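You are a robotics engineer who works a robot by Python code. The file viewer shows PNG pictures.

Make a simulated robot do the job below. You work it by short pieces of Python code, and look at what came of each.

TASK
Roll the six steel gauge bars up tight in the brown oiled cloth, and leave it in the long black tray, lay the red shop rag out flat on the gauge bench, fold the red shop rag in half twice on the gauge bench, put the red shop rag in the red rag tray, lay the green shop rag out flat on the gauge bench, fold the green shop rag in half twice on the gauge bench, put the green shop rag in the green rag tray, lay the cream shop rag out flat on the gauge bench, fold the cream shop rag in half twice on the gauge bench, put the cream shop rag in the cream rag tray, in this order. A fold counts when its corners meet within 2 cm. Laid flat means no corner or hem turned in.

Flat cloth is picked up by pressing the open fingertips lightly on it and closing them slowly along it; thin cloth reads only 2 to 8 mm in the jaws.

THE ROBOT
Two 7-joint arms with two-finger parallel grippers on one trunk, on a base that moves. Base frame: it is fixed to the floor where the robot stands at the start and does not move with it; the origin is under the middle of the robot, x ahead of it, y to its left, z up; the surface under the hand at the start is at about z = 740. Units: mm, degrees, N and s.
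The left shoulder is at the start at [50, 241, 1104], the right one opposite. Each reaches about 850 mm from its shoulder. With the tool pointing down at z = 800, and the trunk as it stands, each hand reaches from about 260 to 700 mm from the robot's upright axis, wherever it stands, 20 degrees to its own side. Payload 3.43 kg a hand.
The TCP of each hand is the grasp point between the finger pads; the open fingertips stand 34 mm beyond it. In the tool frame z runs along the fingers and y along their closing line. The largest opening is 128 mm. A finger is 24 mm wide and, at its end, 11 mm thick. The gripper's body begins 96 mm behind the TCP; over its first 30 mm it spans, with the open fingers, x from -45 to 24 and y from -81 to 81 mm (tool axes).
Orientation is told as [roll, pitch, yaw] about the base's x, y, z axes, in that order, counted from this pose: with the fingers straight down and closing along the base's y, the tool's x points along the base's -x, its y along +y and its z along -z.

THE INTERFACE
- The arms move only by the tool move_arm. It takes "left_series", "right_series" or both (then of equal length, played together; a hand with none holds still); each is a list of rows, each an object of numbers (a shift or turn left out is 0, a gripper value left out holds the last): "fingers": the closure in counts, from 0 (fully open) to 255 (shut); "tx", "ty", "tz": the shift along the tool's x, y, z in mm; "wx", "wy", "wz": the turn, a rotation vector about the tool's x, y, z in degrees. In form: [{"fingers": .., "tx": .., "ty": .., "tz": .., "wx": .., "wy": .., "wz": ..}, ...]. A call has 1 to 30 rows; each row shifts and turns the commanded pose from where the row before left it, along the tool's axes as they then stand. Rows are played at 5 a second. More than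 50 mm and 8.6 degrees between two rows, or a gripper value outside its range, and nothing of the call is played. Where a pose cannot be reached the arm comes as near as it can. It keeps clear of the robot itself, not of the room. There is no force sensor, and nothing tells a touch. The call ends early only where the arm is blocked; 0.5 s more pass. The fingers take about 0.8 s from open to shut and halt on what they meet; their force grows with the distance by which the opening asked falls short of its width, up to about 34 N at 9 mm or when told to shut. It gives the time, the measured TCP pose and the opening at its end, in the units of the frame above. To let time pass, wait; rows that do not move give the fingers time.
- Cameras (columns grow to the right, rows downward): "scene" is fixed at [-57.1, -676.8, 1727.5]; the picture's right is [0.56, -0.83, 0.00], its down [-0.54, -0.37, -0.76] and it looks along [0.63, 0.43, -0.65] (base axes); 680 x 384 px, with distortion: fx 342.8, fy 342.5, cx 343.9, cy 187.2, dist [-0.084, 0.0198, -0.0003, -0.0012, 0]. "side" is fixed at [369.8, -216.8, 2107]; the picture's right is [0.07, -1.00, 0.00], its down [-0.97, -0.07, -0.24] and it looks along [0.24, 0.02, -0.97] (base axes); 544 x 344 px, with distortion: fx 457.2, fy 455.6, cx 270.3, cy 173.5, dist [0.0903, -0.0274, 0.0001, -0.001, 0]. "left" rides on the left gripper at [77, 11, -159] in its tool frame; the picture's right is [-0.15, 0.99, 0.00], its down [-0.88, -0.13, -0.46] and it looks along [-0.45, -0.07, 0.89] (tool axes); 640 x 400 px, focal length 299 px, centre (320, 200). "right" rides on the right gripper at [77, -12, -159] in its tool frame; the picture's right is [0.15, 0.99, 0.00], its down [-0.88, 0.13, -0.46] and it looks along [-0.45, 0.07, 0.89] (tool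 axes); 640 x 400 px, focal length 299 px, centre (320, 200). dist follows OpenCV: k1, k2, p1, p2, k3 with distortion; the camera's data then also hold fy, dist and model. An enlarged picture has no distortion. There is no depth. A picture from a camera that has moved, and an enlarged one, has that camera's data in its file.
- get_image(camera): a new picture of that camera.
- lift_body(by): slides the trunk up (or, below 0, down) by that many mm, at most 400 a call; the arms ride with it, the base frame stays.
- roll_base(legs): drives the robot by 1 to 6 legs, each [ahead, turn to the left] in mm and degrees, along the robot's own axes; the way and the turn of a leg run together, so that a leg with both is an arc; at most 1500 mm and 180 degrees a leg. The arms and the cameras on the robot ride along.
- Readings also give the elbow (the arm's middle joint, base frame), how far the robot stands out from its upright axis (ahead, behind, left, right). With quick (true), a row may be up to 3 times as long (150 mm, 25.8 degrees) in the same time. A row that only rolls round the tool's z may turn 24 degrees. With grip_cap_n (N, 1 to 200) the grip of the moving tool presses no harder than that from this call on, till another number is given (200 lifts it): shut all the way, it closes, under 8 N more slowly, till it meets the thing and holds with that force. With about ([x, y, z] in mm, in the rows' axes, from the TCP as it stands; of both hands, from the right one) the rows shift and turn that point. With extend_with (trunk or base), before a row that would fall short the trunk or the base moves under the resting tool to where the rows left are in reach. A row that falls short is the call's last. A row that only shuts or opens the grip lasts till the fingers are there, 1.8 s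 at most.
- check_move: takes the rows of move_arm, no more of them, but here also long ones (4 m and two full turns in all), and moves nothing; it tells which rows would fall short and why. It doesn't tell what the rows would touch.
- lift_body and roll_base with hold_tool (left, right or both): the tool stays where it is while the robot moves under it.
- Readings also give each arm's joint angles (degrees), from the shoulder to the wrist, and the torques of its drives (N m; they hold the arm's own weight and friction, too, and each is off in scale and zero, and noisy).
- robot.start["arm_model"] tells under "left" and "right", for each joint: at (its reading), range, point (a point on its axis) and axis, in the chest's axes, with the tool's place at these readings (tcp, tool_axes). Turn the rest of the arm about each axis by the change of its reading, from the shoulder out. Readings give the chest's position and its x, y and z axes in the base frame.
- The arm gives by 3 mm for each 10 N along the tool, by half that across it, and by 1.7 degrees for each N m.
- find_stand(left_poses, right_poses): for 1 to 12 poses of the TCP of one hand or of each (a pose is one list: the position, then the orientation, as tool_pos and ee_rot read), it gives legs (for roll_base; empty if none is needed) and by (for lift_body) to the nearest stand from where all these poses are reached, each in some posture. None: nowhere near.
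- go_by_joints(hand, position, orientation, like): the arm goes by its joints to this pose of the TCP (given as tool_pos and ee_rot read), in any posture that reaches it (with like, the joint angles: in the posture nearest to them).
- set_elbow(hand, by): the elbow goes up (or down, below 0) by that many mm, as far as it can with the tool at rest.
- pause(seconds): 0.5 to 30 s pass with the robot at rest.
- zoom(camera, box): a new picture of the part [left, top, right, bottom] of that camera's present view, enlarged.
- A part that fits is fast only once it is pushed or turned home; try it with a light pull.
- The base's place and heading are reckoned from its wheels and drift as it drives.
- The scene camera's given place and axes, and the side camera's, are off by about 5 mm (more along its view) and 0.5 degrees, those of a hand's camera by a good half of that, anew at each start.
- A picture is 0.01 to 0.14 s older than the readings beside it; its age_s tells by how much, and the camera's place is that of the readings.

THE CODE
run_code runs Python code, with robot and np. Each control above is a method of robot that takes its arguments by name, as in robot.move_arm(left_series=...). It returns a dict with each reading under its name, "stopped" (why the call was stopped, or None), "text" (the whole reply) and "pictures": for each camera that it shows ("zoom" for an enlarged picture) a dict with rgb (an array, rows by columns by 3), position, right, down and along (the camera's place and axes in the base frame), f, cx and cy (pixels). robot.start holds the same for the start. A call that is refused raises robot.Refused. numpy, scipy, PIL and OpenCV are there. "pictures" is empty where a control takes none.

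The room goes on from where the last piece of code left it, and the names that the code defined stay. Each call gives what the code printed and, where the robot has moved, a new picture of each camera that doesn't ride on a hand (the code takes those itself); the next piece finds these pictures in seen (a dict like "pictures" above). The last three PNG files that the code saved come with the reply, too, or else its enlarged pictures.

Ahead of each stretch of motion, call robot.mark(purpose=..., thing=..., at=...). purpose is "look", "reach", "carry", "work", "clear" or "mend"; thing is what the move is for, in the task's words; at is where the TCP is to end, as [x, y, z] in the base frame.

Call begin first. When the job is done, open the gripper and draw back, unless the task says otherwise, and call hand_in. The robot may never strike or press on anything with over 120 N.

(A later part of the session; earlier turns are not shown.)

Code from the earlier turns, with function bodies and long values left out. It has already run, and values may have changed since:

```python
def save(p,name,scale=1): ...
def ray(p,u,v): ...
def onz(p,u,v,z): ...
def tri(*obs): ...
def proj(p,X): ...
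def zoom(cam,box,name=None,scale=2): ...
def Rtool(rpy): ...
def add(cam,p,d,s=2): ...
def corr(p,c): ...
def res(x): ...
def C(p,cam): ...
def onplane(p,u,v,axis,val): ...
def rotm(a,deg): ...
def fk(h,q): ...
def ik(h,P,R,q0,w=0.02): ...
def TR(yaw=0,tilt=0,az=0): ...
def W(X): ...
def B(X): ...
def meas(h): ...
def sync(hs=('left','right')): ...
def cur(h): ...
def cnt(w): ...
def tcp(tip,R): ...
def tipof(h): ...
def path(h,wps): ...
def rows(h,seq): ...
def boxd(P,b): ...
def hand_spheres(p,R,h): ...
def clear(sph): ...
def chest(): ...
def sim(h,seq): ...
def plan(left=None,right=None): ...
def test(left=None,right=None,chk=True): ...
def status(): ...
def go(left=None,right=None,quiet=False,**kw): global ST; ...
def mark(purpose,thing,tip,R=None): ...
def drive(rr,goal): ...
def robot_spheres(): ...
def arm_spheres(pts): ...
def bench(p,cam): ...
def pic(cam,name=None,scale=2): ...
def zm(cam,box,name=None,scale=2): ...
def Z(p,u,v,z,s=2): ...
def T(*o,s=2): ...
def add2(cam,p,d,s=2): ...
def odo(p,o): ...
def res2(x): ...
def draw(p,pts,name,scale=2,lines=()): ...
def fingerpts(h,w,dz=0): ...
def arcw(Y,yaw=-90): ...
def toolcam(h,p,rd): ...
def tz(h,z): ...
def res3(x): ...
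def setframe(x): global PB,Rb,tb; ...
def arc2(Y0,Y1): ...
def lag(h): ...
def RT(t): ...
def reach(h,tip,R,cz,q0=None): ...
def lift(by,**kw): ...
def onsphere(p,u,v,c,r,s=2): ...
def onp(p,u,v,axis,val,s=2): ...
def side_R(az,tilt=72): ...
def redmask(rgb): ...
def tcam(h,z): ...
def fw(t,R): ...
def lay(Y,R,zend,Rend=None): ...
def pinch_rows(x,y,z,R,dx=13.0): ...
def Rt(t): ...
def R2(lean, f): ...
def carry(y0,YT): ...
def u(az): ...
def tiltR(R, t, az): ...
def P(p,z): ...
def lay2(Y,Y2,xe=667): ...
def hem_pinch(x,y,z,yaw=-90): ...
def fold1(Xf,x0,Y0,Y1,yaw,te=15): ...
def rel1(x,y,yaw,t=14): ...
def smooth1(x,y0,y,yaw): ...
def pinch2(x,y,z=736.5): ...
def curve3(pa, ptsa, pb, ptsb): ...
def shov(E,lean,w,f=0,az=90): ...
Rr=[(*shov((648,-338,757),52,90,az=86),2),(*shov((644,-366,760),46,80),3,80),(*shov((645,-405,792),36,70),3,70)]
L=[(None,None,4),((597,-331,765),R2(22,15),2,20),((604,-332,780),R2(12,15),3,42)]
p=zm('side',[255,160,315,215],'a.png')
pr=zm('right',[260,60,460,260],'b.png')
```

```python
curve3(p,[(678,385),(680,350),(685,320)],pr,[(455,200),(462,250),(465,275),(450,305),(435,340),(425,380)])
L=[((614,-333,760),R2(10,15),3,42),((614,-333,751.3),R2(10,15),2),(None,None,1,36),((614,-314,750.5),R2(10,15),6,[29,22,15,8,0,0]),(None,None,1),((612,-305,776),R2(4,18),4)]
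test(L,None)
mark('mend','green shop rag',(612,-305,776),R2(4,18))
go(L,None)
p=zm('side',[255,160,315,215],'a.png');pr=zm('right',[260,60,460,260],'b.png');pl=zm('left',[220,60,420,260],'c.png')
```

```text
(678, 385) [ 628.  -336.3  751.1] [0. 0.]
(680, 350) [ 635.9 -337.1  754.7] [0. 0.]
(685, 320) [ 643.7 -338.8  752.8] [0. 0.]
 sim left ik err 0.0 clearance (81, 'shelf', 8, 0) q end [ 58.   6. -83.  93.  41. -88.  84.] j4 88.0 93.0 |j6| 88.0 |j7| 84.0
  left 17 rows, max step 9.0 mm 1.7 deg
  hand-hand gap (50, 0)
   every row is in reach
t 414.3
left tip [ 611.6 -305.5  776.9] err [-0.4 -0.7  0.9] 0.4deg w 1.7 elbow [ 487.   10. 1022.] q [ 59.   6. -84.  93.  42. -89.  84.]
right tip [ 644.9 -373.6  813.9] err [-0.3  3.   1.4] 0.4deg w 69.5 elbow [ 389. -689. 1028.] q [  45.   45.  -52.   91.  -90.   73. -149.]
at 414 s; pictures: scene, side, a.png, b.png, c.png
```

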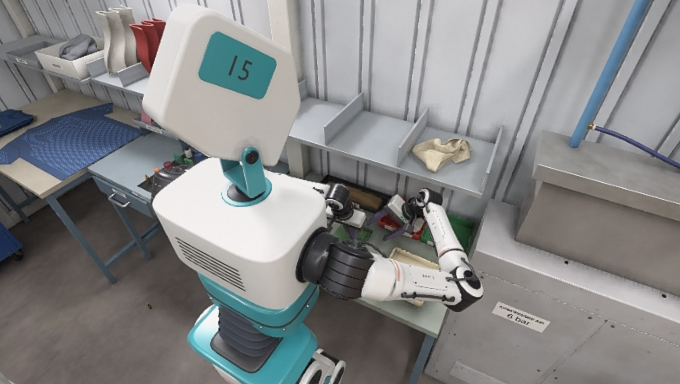

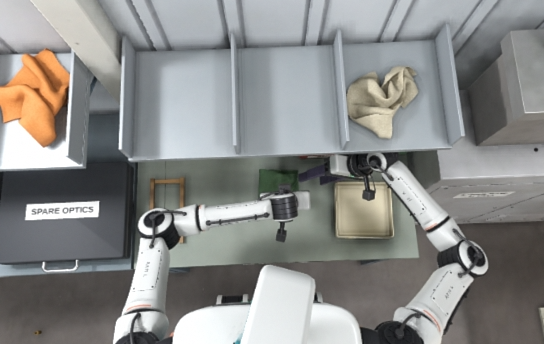

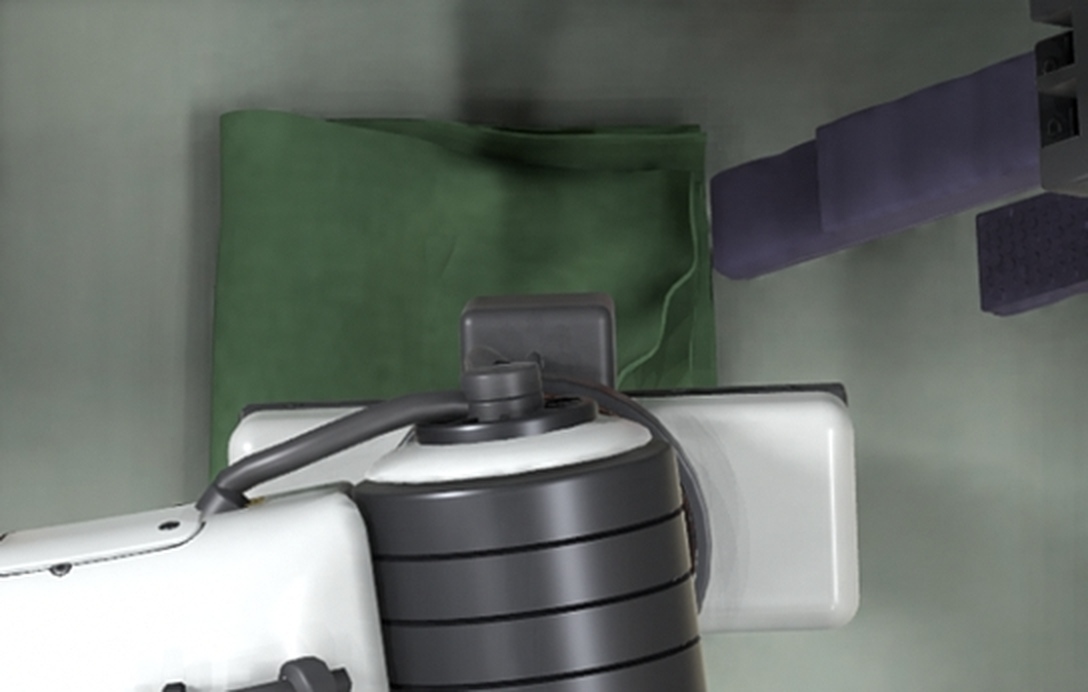

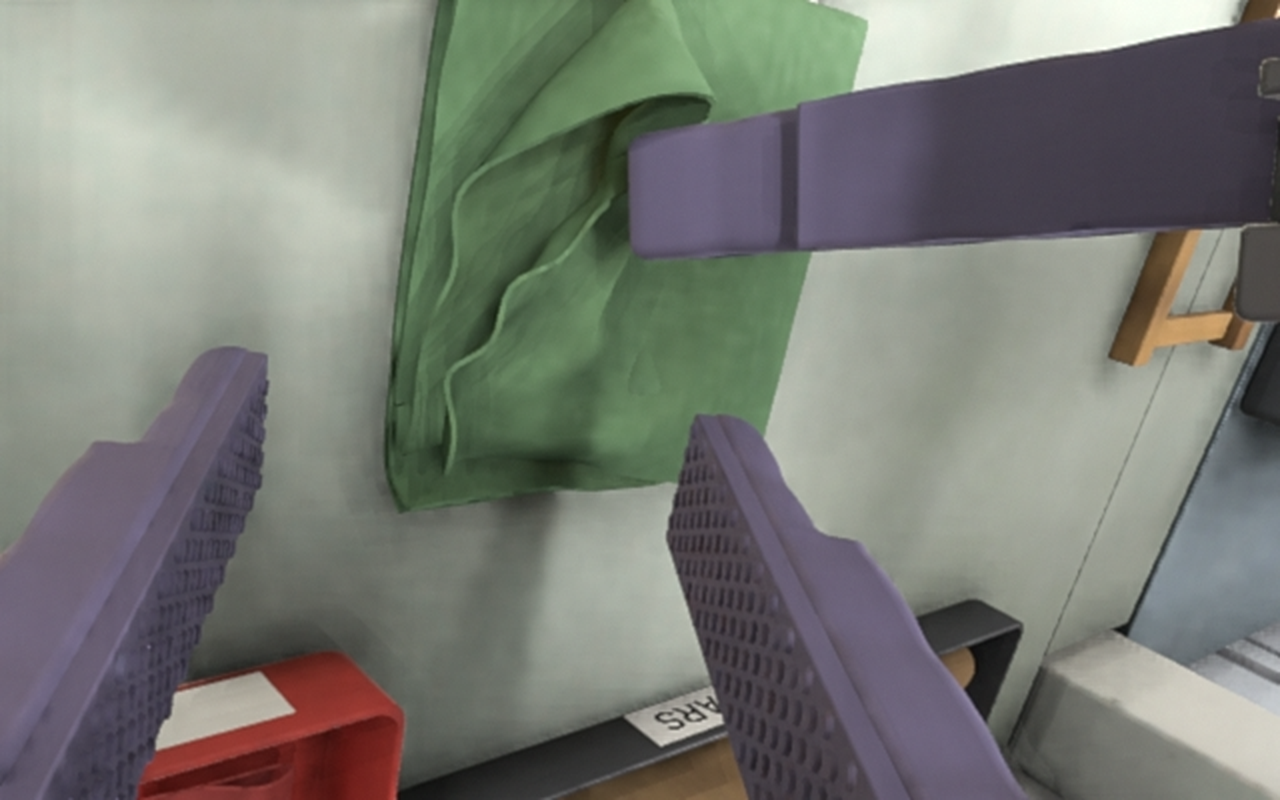

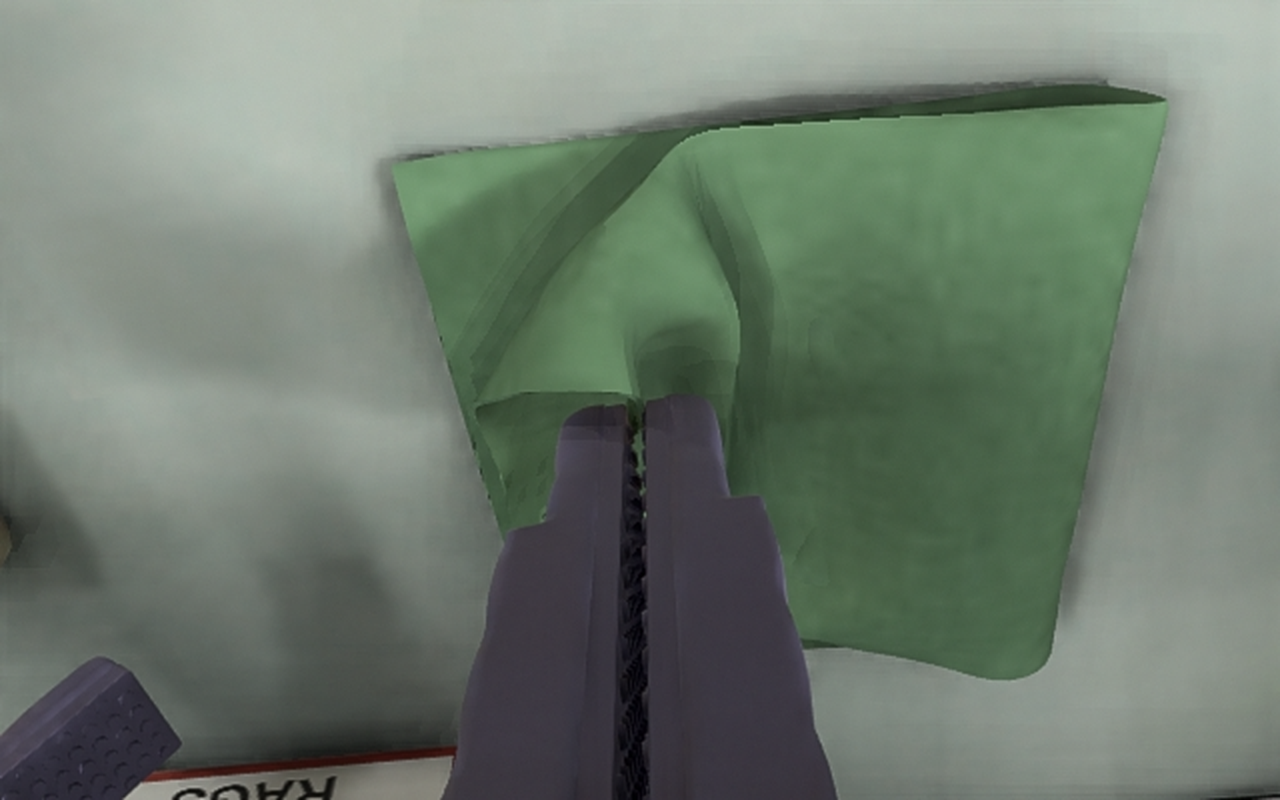

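```python
L=[((606,-290,808),R2(8,20),3),((600,-268,830),R2(12,20),3)]
test(L,None)
go(L,None)
p=zm('side',[255,160,315,215],'a.png');pr=zm('right',[280,60,520,260],'b.png');sc=zm('scene',[330,205,390,250],'c.png')
```

```text
sim left ik err 0.0 clearance (86, 'shelf', 8, 4) q end [ 59.  19. -79. 112.  44. -87.  84.] j4 97.0 112.0 |j6| 89.0 |j7| 85.0
  left 6 rows, max step 13.8 mm 1.5 deg
  hand-hand gap (56, 0)
   every row is in reach
t 416.2
left tip [ 600.6 -267.9  832.4] err [ 0.5 -0.   2.4] 0.2deg w 1.7 elbow [ 480.   82. 1029.] q [ 59.  19. -78. 112.  44. -88.  84.]
right tip [ 644.9 -373.6  814. ] err [-0.3  3.   1.5] 0.4deg w 69.5 elbow [ 389. -689. 1028.] q [  45.   45.  -52.   91.  -90.   73. -149.]
at 416 s; pictures: scene, side, a.png, b.png, c.png
```

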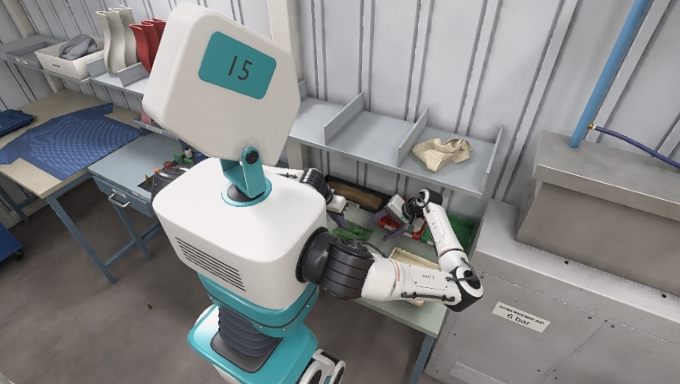

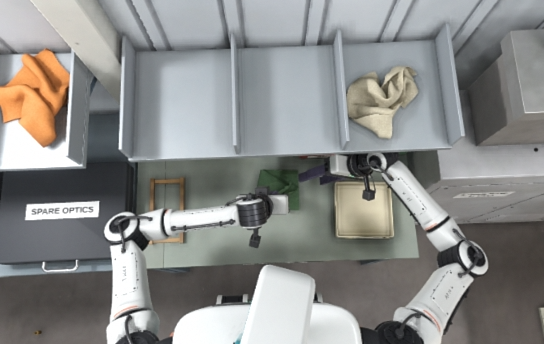

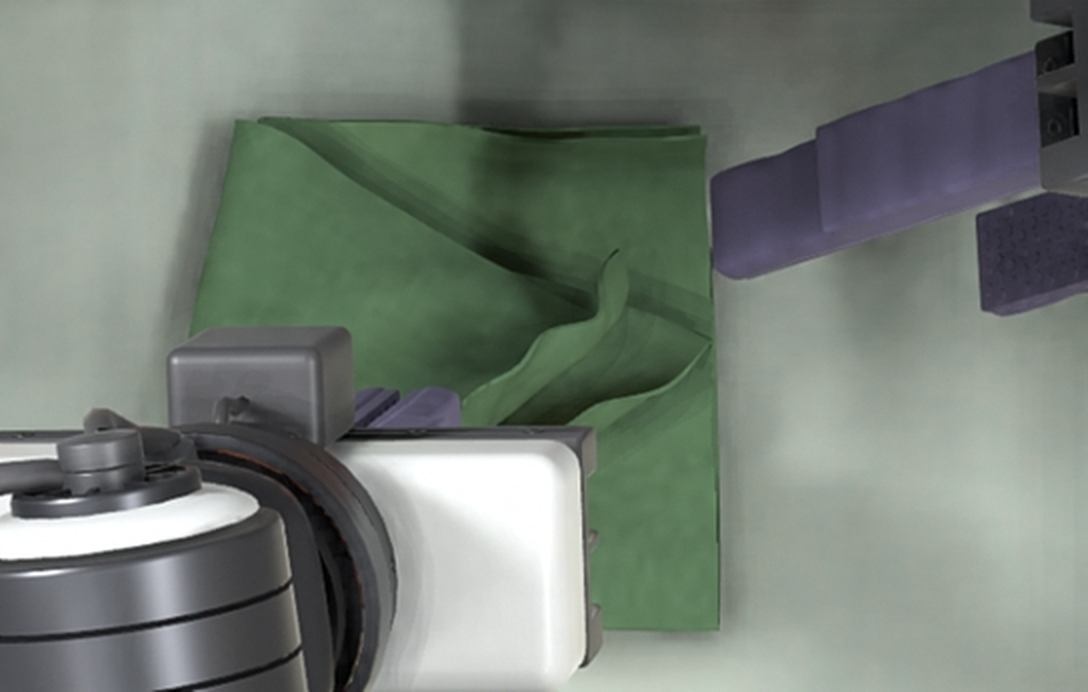

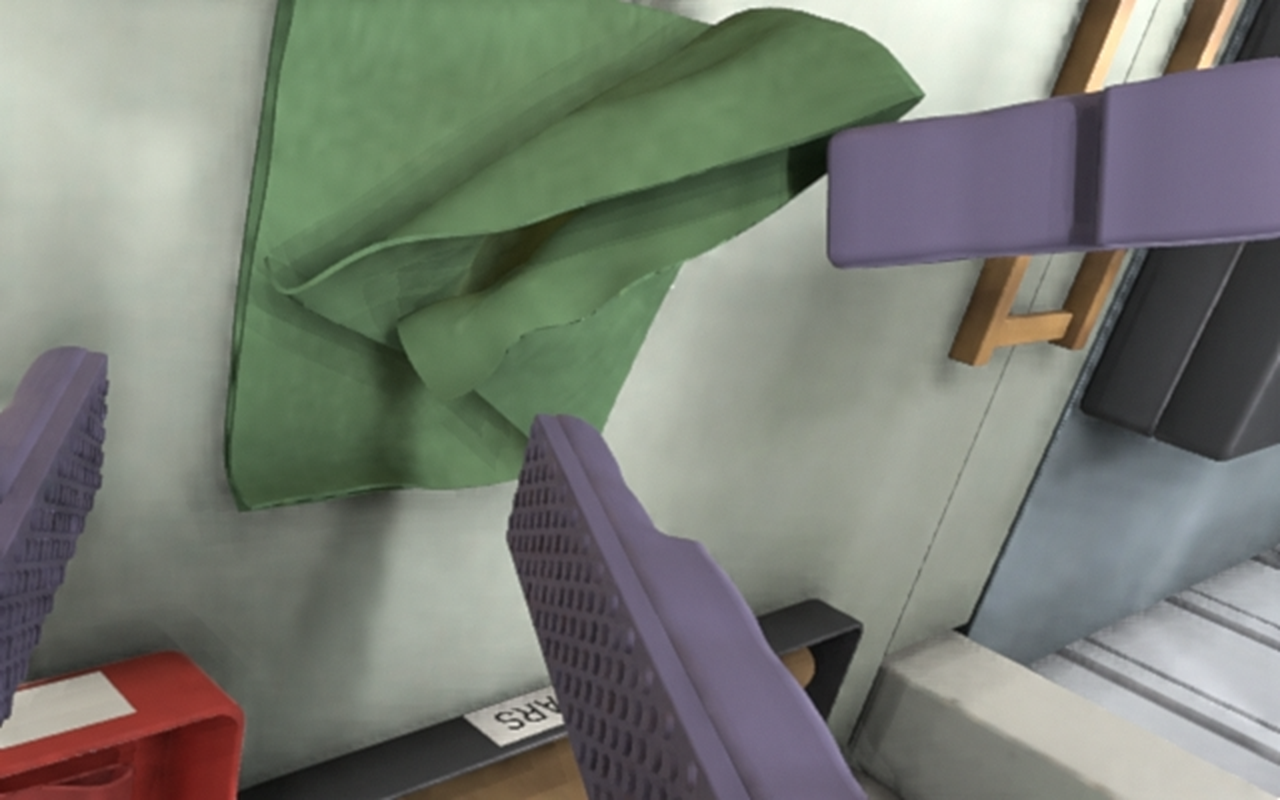

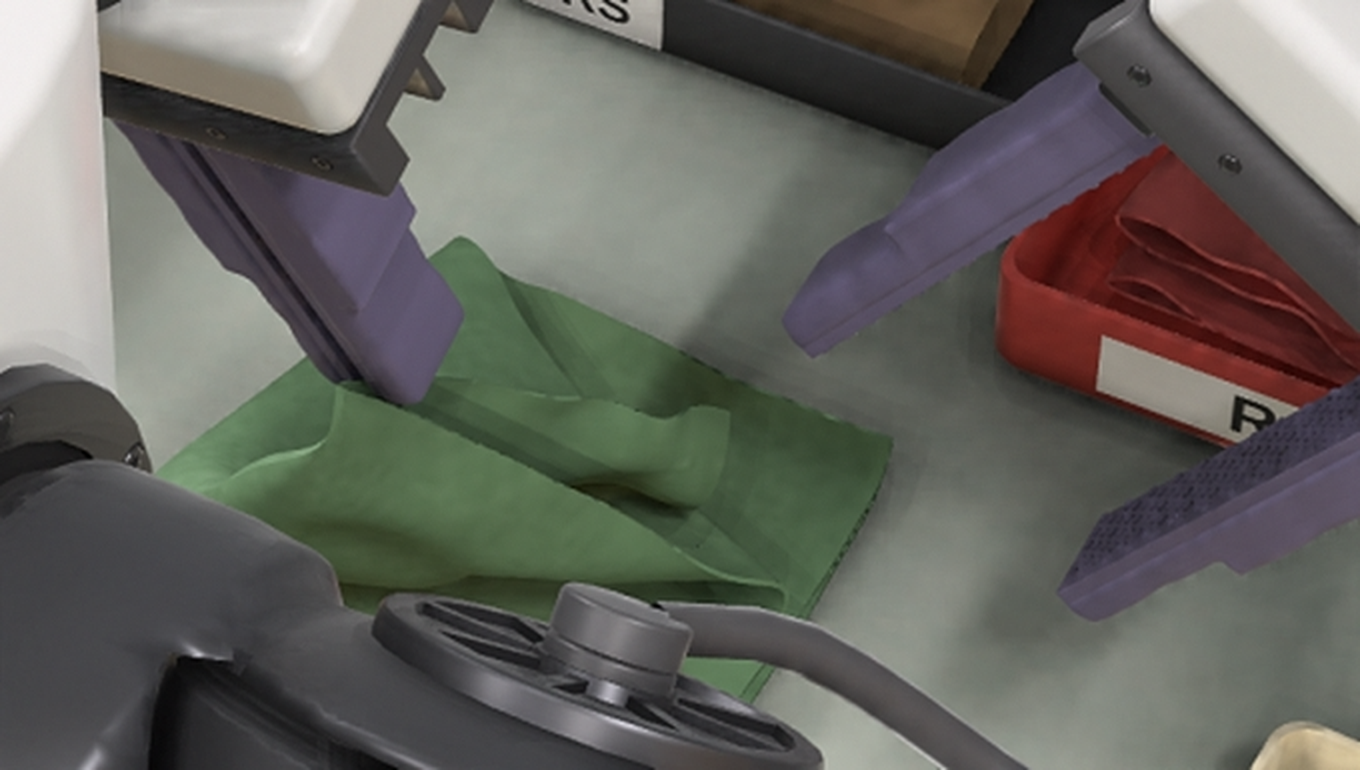

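```python
pr2=zm('right',[315,100,405,170],'a.png');p2=zm('side',[280,172,305,198],'b.png');sc2=zm('scene',[355,228,372,242],'c.png')
print('apex',T((p,710,342),(pr,292,292)),T((sc,782,590),(pr,292,292)))
curve3(p,[(695,360),(678,380),(655,392),(620,402),(585,415)],pr,[(292,292),(325,272),(360,252),(400,240),(470,235),(520,225),(600,200),(700,172)])
print('tip',Z(pr,268,258,746),Z(pr,268,258,750))
print('4th corner',T((p,619,250),(pr,442,402)),T((sc,728,410),(pr,442,402)))
```

```text
apex (array([ 636.2, -344. ,  761. ]), array([0., 0.])) (array([ 635.6, -344.7,  760.6]), array([1., 1.]))
(695, 360) [ 630.9 -339.9  765.6] [0. 0.]
(678, 380) [ 625.  -335.2  771.2] [0. 0.]
(655, 392) [ 620.8 -329.2  778.1] [0. 0.]
(620, 402) [ 616.1 -320.1  790.5] [0. 0.]
(585, 415) [ 612.2 -311.4  795.8] [0.1 0.1]
tip [ 633.1 -340.6  746. ] [ 632.  -343.4  750. ]
4th corner (array([ 653. , -321.6,  789. ]), array([0.4, 0.4])) (array([ 651.7, -323.2,  790.3]), array([0.3, 0.3]))
at 416 s; pictures: a.png, b.png, c.png
```

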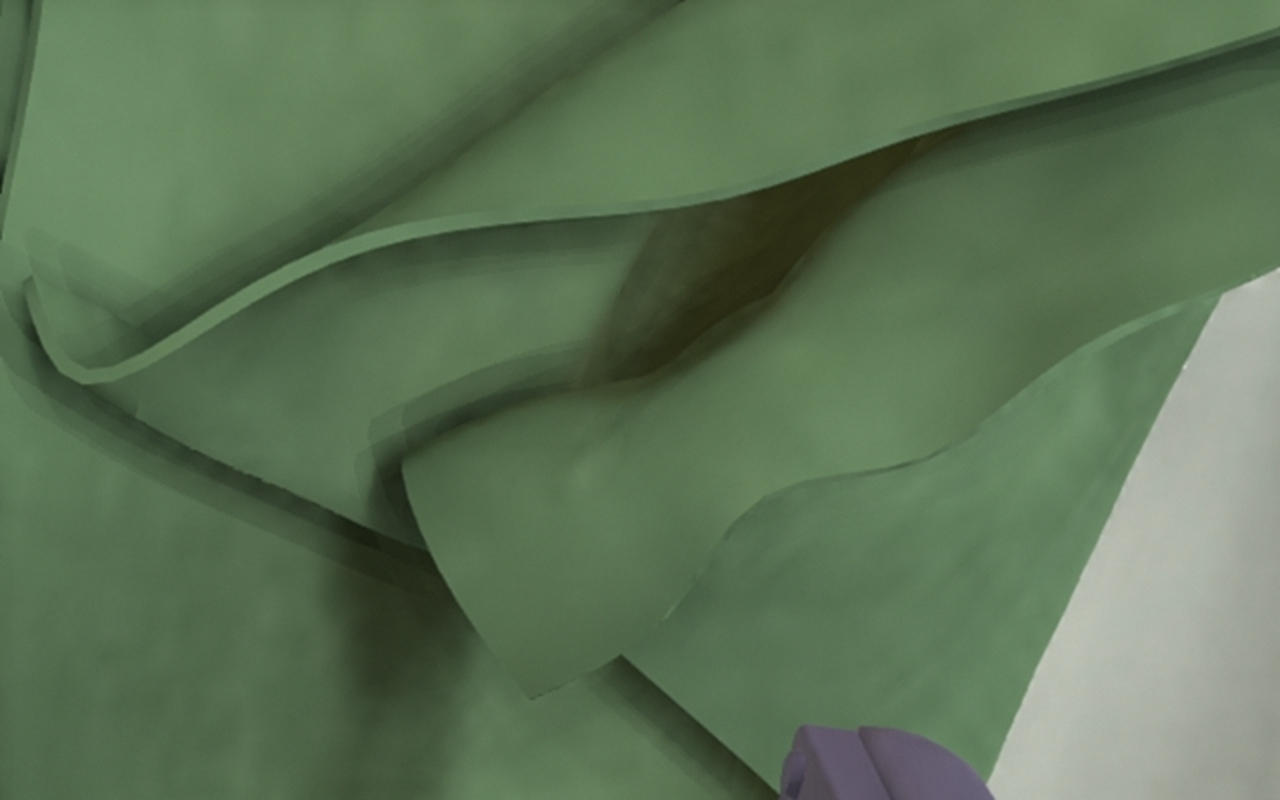

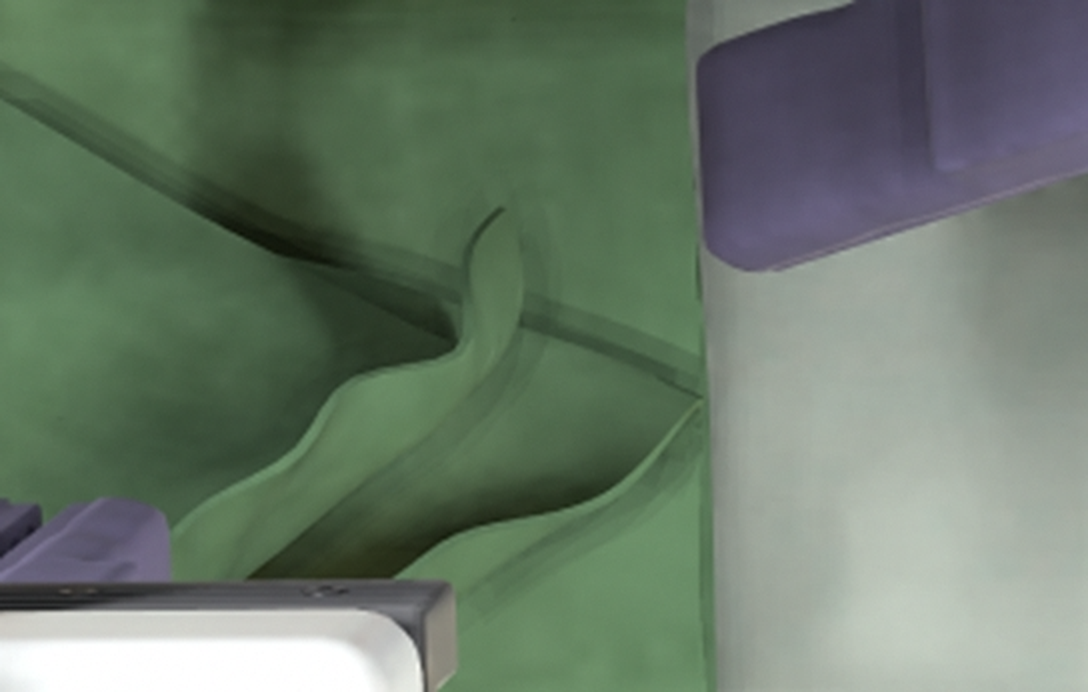

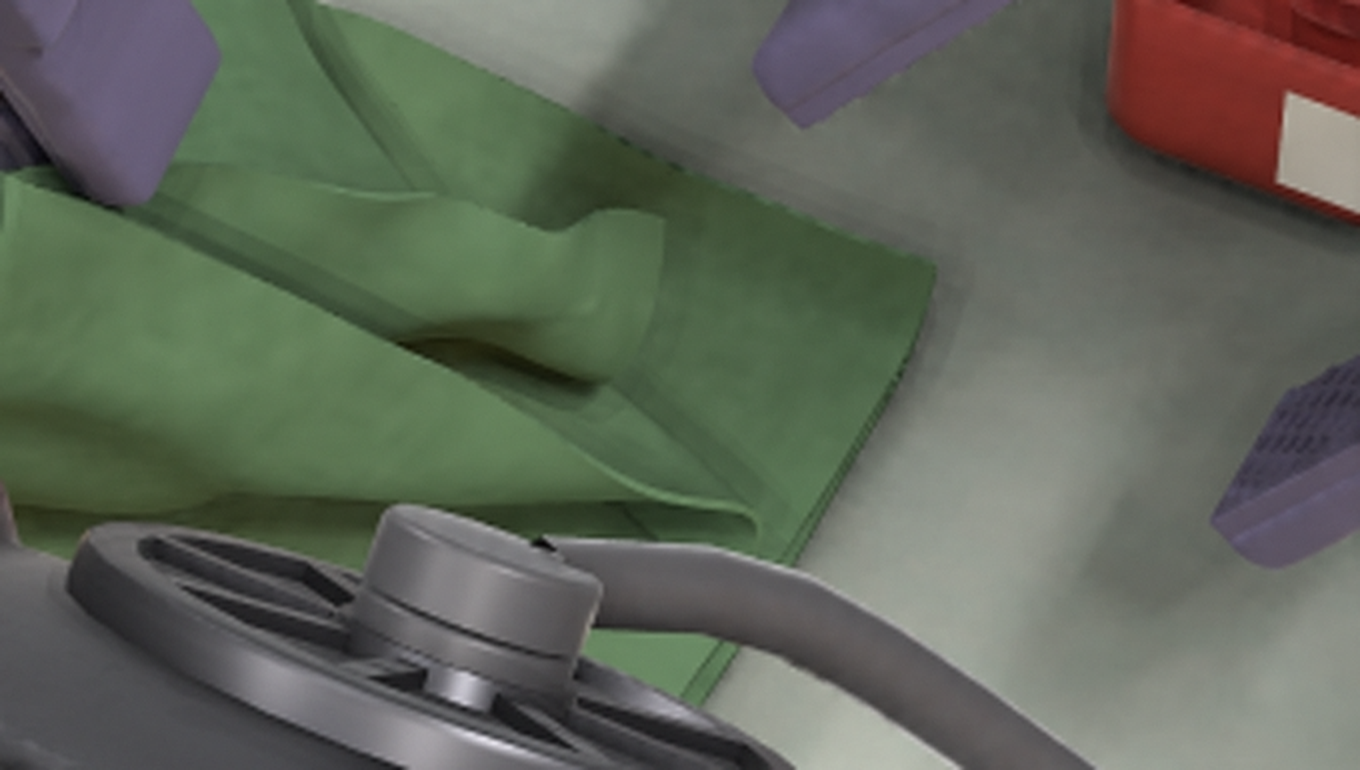

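```python
L=[((600,-256,851),R2(14,20),4)]
Rr=[((642,-392,818),TR(-30,42,90),5,56),((636,-398,820),TR(-60,46,90),4,48),((632,-385,815),TR(-90,50,90),4,44)]
test(L,Rr)
```

```text
sim left ik err 0.0 clearance (83, 'shelf', 8, 2) q end [ 59.  23. -75. 116.  46. -87.  83.] j4 113.0 116.0 |j6| 88.0 |j7| 84.0
 sim right ik err 0.0 clearance (35, 'compr', 26, 12) q end [ 38.  50. -50.  87. -72.  67. -76.] j4 87.0 90.0 |j6| 73.0 |j7| 145.0
  left 13 rows, max step 7.7 mm 0.5 deg
  right 13 rows, max step 4.7 mm 7.6 deg
  hand-hand gap (100, 0)
   every row is in reach
at 416 s; pictures: scene, side
```

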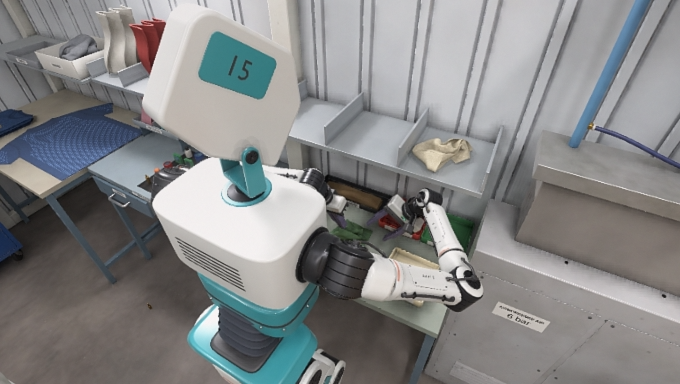

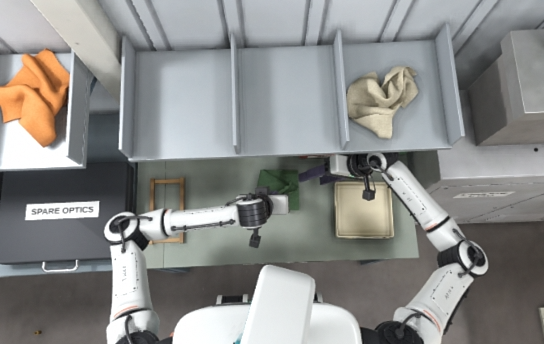

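```python
mark('mend','green shop rag',(632,-385,815),TR(-90,50,90))
go(L,Rr)
p=zm('side',[265,165,310,205],'a.png');pr=zm('right',[220,60,420,220],'b.png');sc=zm('scene',[340,215,380,245],'c.png')
```

```text
t 419.4
left tip [ 599.4 -254.7  851.1] err [-0.6  1.1  0.1] 0.4deg w 1.7 elbow [ 476.  104. 1036.] q [ 60.  23. -75. 116.  47. -88.  82.]
right tip [ 631.1 -383.7  815.3] err [-1.   1.3  0.3] 0.2deg w 44.6 elbow [ 353. -705. 1025.] q [ 38.  50. -49.  87. -72.  67. -76.]
at 419 s; pictures: scene, side, a.png, b.png, c.png
```

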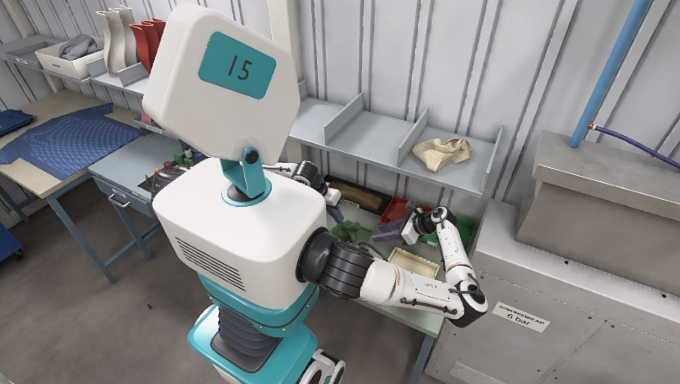

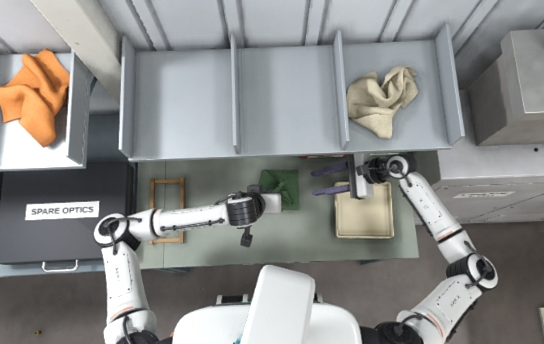

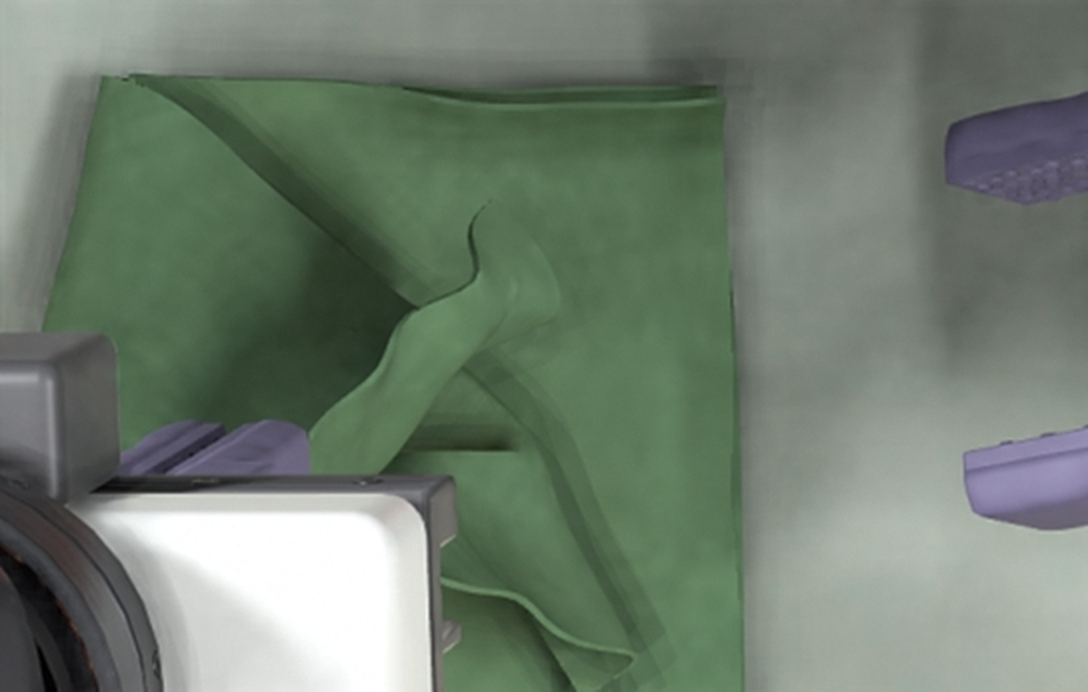

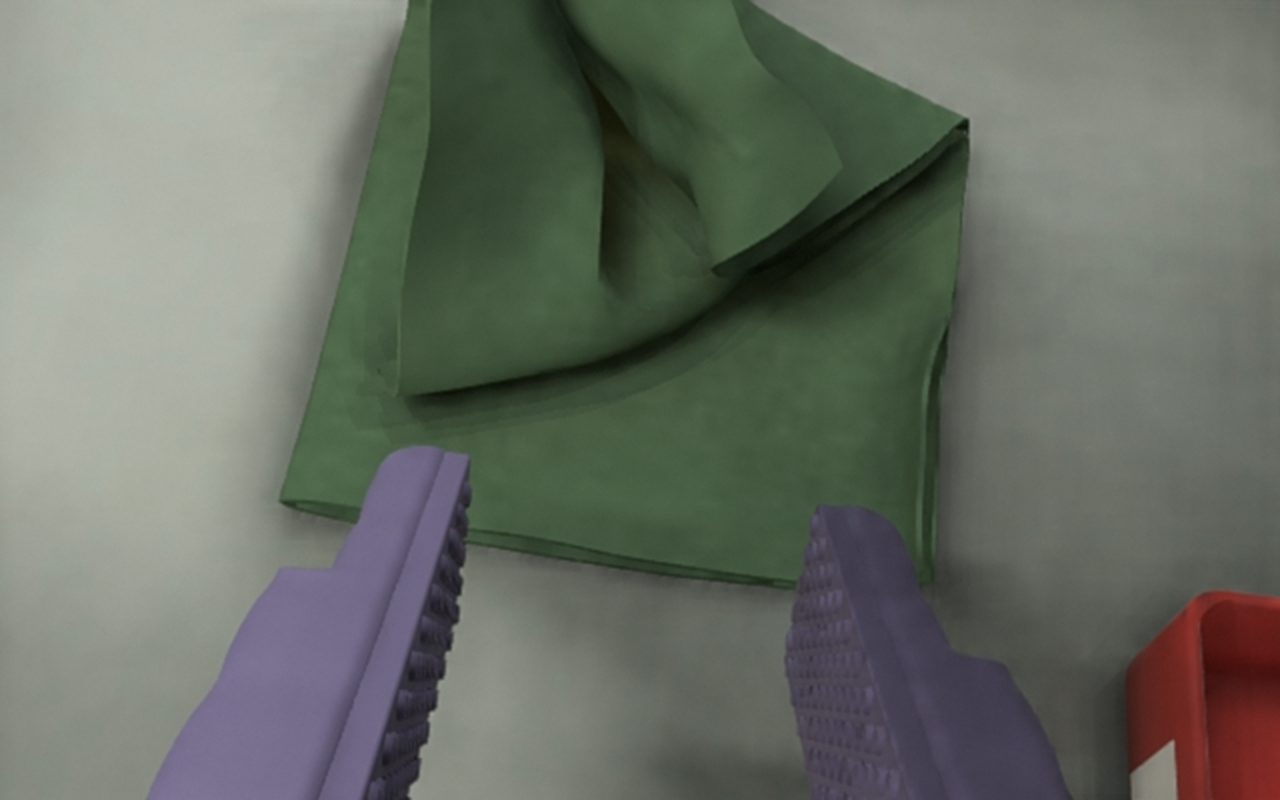

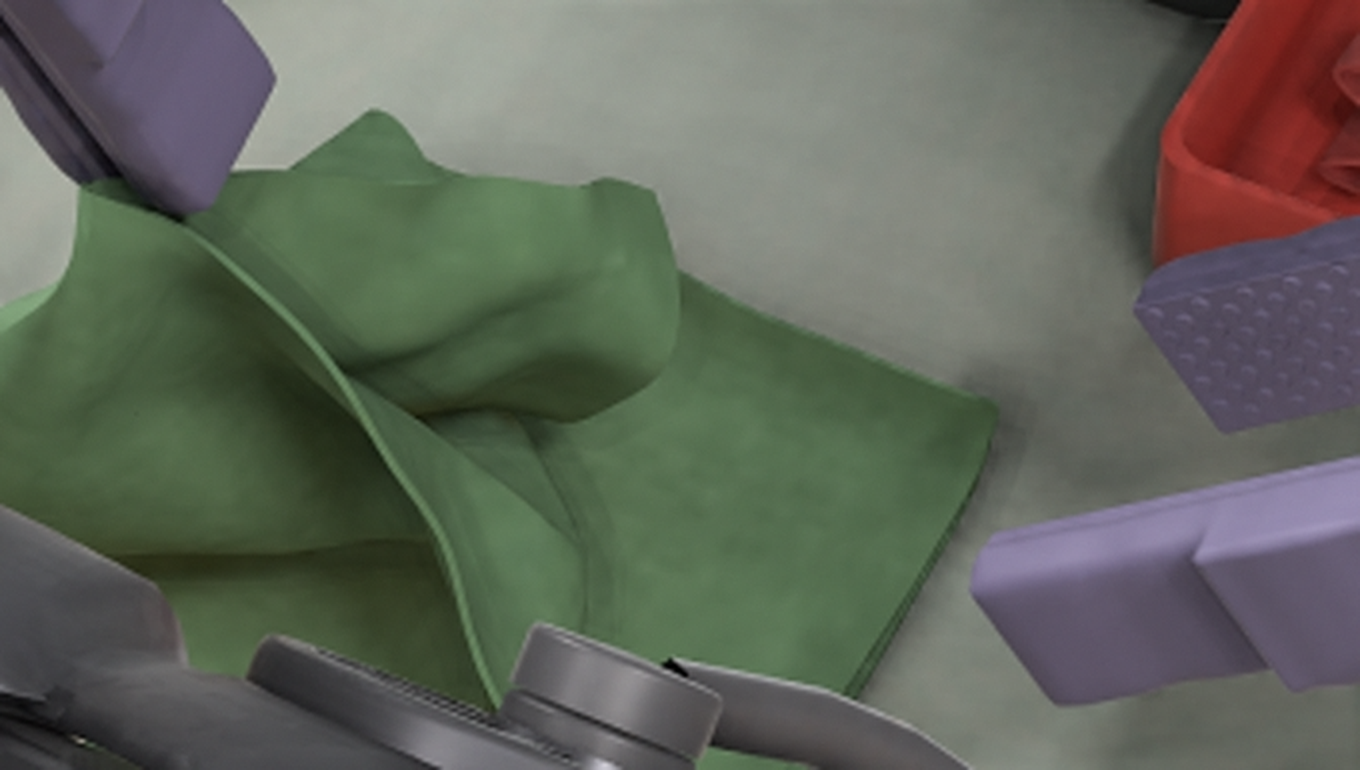

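```python
p2=zm('side',[275,185,305,212],'a.png');pr2=zm('right',[260,100,320,150],'b.png');sc2=zm('scene',[345,230,370,250],'c.png')
print('apex',T((p,634,657),(pr,398,393)))
curve3(p,[(600,648),(560,630),(520,600),(480,590),(445,582)],pr,[(398,393),(400,330),(405,270),(414,200),(428,140),(430,60),(429,0)])
print('far hem');curve3(p,[(605,600),(572,530),(545,470),(520,425),(470,370)],pr,[(398,393),(450,388),(500,380),(600,362),(650,342),(690,322),(740,282)])
print('4th corner',T((p,491,201),(pr,842,167)))
```

```text
apex (array([ 587.5, -325.4,  757.6]), array([1.2, 1.2]))
(600, 648) [ 586.9 -318.2  777.1] [0. 0.]
(560, 630) [ 587.8 -310.8  790.3] [0. 0.]
(520, 600) [ 589.9 -303.6  808. ] [0. 0.]
(480, 590) [ 589.3 -296.5  821.2] [0.1 0.1]
(445, 582) [ 590.  -291.3  817.1] [1.7 1.7]
far hem
(605, 600) [ 599.3 -320.5  755.4] [0.1 0.1]
(572, 530) [ 612.1 -315.3  754.9] [0.1 0.1]
(545, 470) [ 623.2 -311.   755.1] [0. 0.]
(520, 425) [ 631.1 -306.9  757. ] [0.1 0.1]
(470, 370) [ 641.1 -298.5  757.6] [0.1 0.1]
4th corner (array([ 659. , -301.9,  805.5]), array([1.1, 1.1]))
at 419 s; pictures: a.png, b.png, c.png
```

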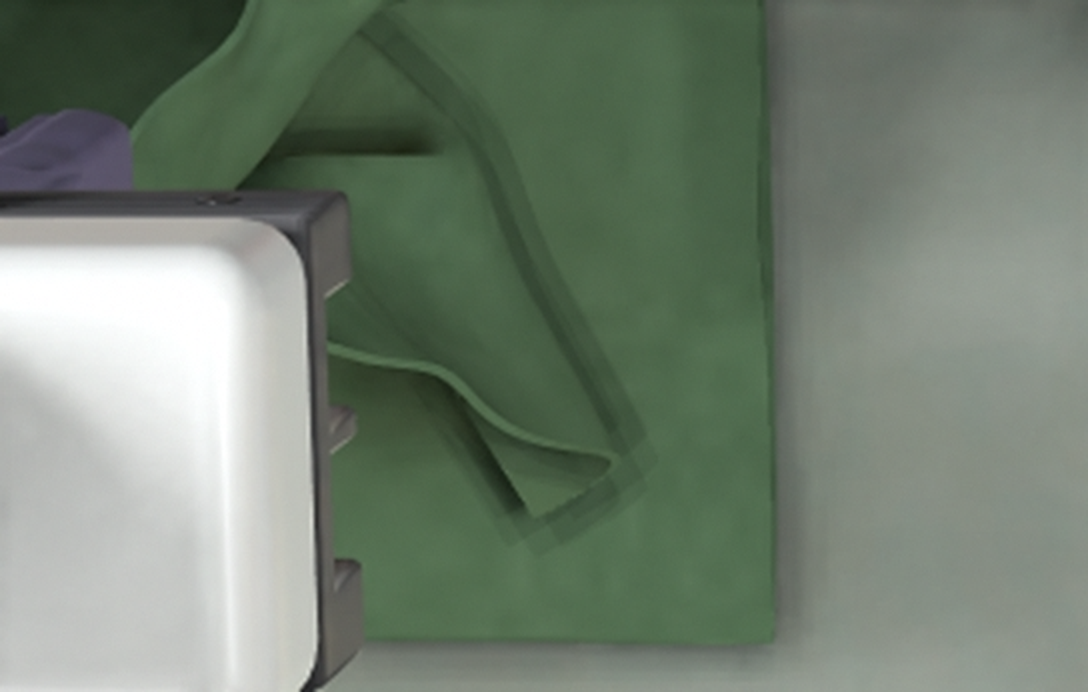

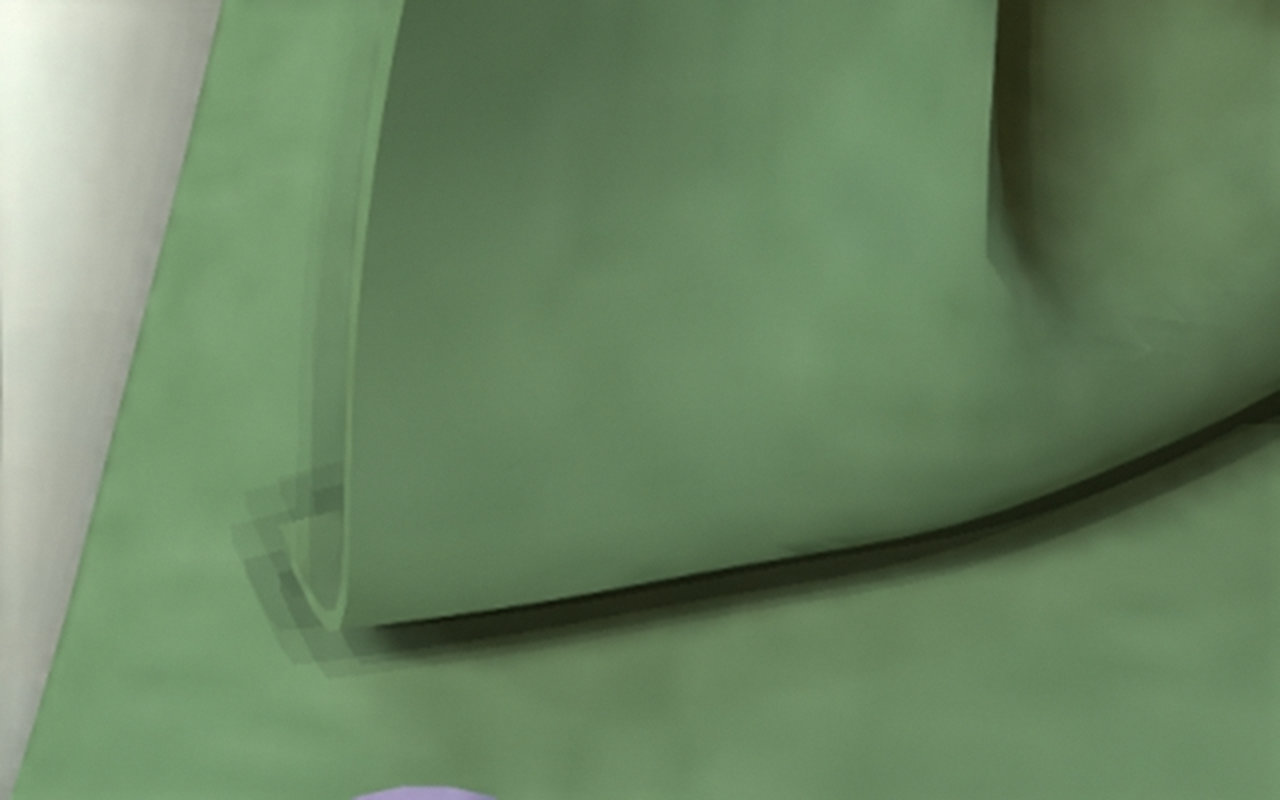

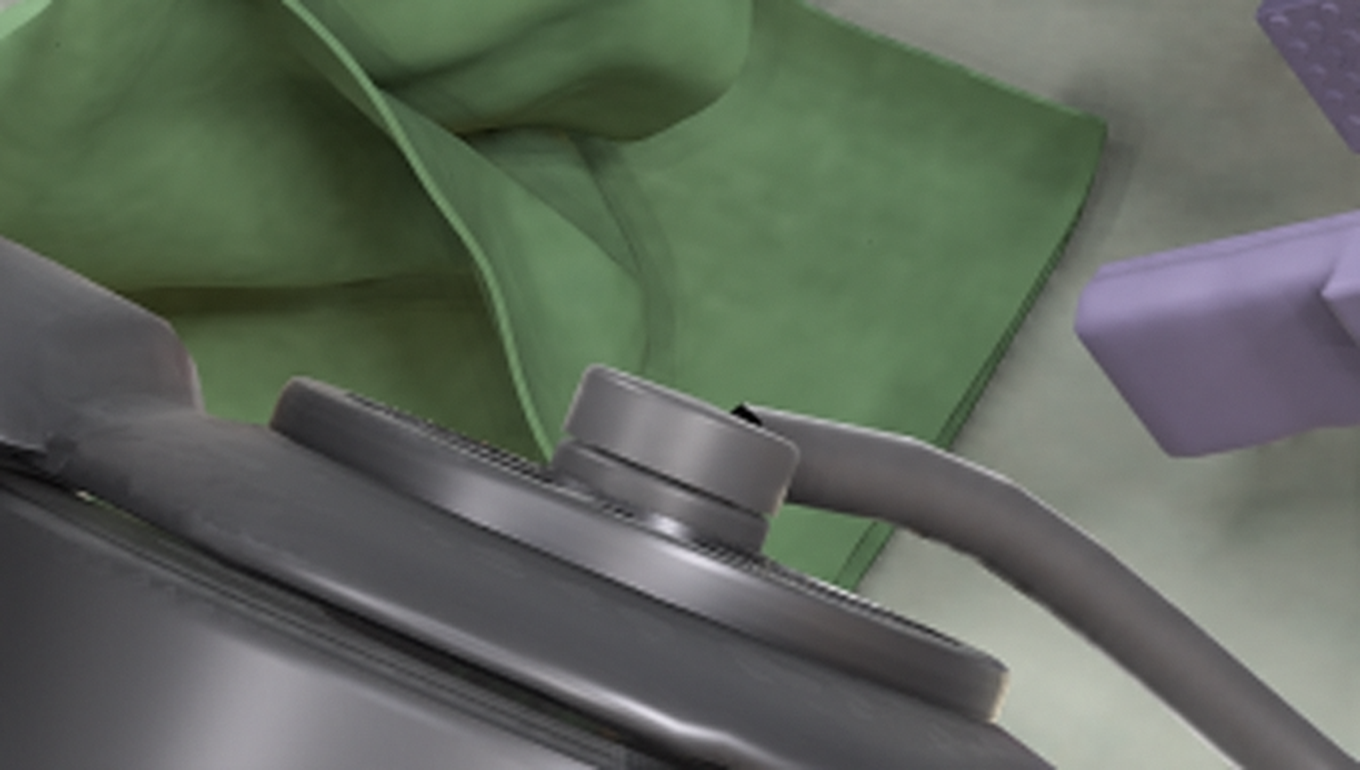

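```python
print('tip',T((p2,532,518),(pr2,283,522)))
RG=TR(24-180,62,24);dg=RG[:,2];tipg=np.array([608.5,-309.5,763.5])
Rr=[((600,-385,812),TR(-118,54,62),4,40),((568,-355,800),TR(-145,60,35),4,38),(tipg-45*dg,RG,3,36),(tipg,RG,4)]
test(None,Rr)
```

```text
tip (array([ 582. , -315.8,  752.1]), array([1.1, 1.1]))
 sim right ik err 0.0 clearance (40, 'crm', 11, 14) q end [ -27.   -4.  -12.  118. -164.   34.  -29.] j4 94.0 130.0 |j6| 58.0 |j7| 70.0
  right 15 rows, max step 16.8 mm 7.1 deg
  hand-hand gap (65, 14)
   right hand would fall short: row 11, 12, 13, 14, 15 (row 11: the arm would meet the robot's body; short by 7.0 mm and 2.0 degrees; another posture of the arm reaches the last pose; with extend_with the robot looks for a place from which the rows are in reach)
at 419 s; pictures: scene, side
```

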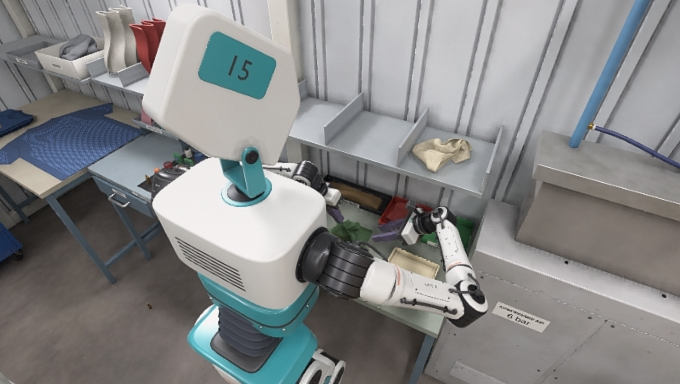

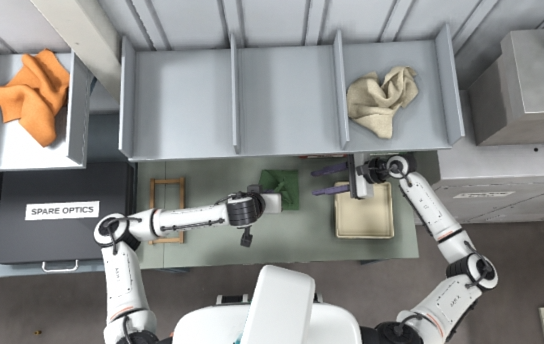

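```python
for az,tl in((36,57),(44,58)):
    RG=TR(az-180,tl,az);dg=RG[:,2];tipg=np.array([587,-320,778.])+27*dg
    print(az,tl,tipg.round(1))
    Rr=[((595,-380,812),TR(-112,53,68),4,42),(tipg-48*dg,RG,5,42),(tipg,RG,4)]
    test(None,Rr)
```

```text
36 57 [ 605.3 -306.7  763.3]
 sim right ik err 0.0 clearance (40, 'compr', 27, 0) q end [ -11.   27.  -29.  119. -164.   38.    1.] j4 93.0 129.0 |j6| 60.0 |j7| 71.0
  right 13 rows, max step 17.0 mm 6.4 deg
  hand-hand gap (59, 12)
   every row is in reach
44 58 [ 603.5 -304.1  763.7]
 sim right ik err 0.0 clearance (40, 'compr', 27, 0) q end [  -5.   36.  -34.  117. -150.   32.   -5.] j4 93.0 125.0 |j6| 60.0 |j7| 71.0
  right 13 rows, max step 15.5 mm 5.6 deg
  hand-hand gap (69, 12)
   every row is in reach
at 419 s; pictures: scene, side
```

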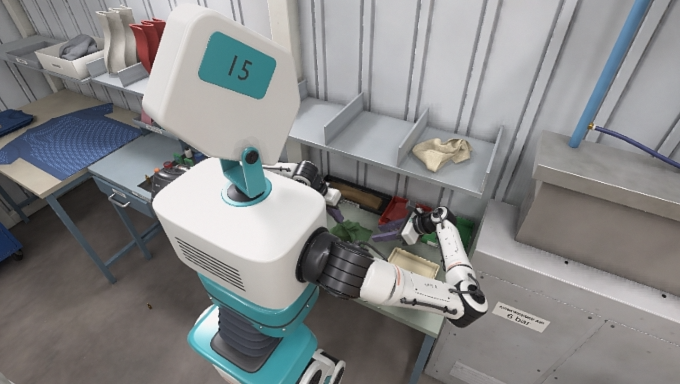

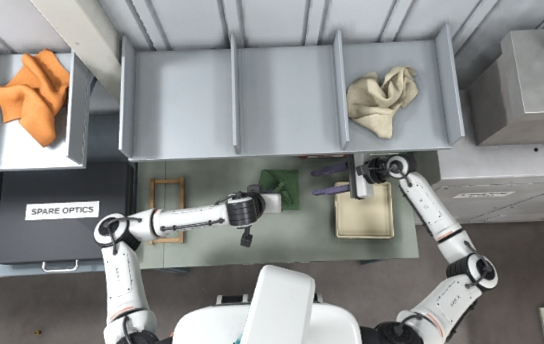

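```python
az,tl=43,58
RG=TR(az-180,tl,az);dg=RG[:,2];tipg=np.array([588.5,-322,778.])+27*dg
Rr=[((595,-380,812),TR(-112,53,68),4,42),(tipg-48*dg,RG,5,42),(tipg,RG,4)]
mark('mend','green shop rag',tipg,RG)
go(None,Rr)
p=zm('side',[265,175,310,215],'a.png');pr=zm('right',[220,80,420,240],'b.png');pl=pic('left','c.png')
```

```text
t 422.4
left tip [ 599.4 -254.8  851.2] err [-0.6  1.   0.2] 0.4deg w 1.7 elbow [ 476.  104. 1036.] q [ 60.  23. -75. 116.  46. -88.  83.]
right tip [ 604.9 -304.9  763.6] err [-0.3  1.5 -0.1] 0.3deg w 42.7 elbow [ 205. -651.  922.] q [  -6.   35.  -33.  117. -152.   33.   -4.]
at 422 s; pictures: scene, side, a.png, b.png, c.png
```

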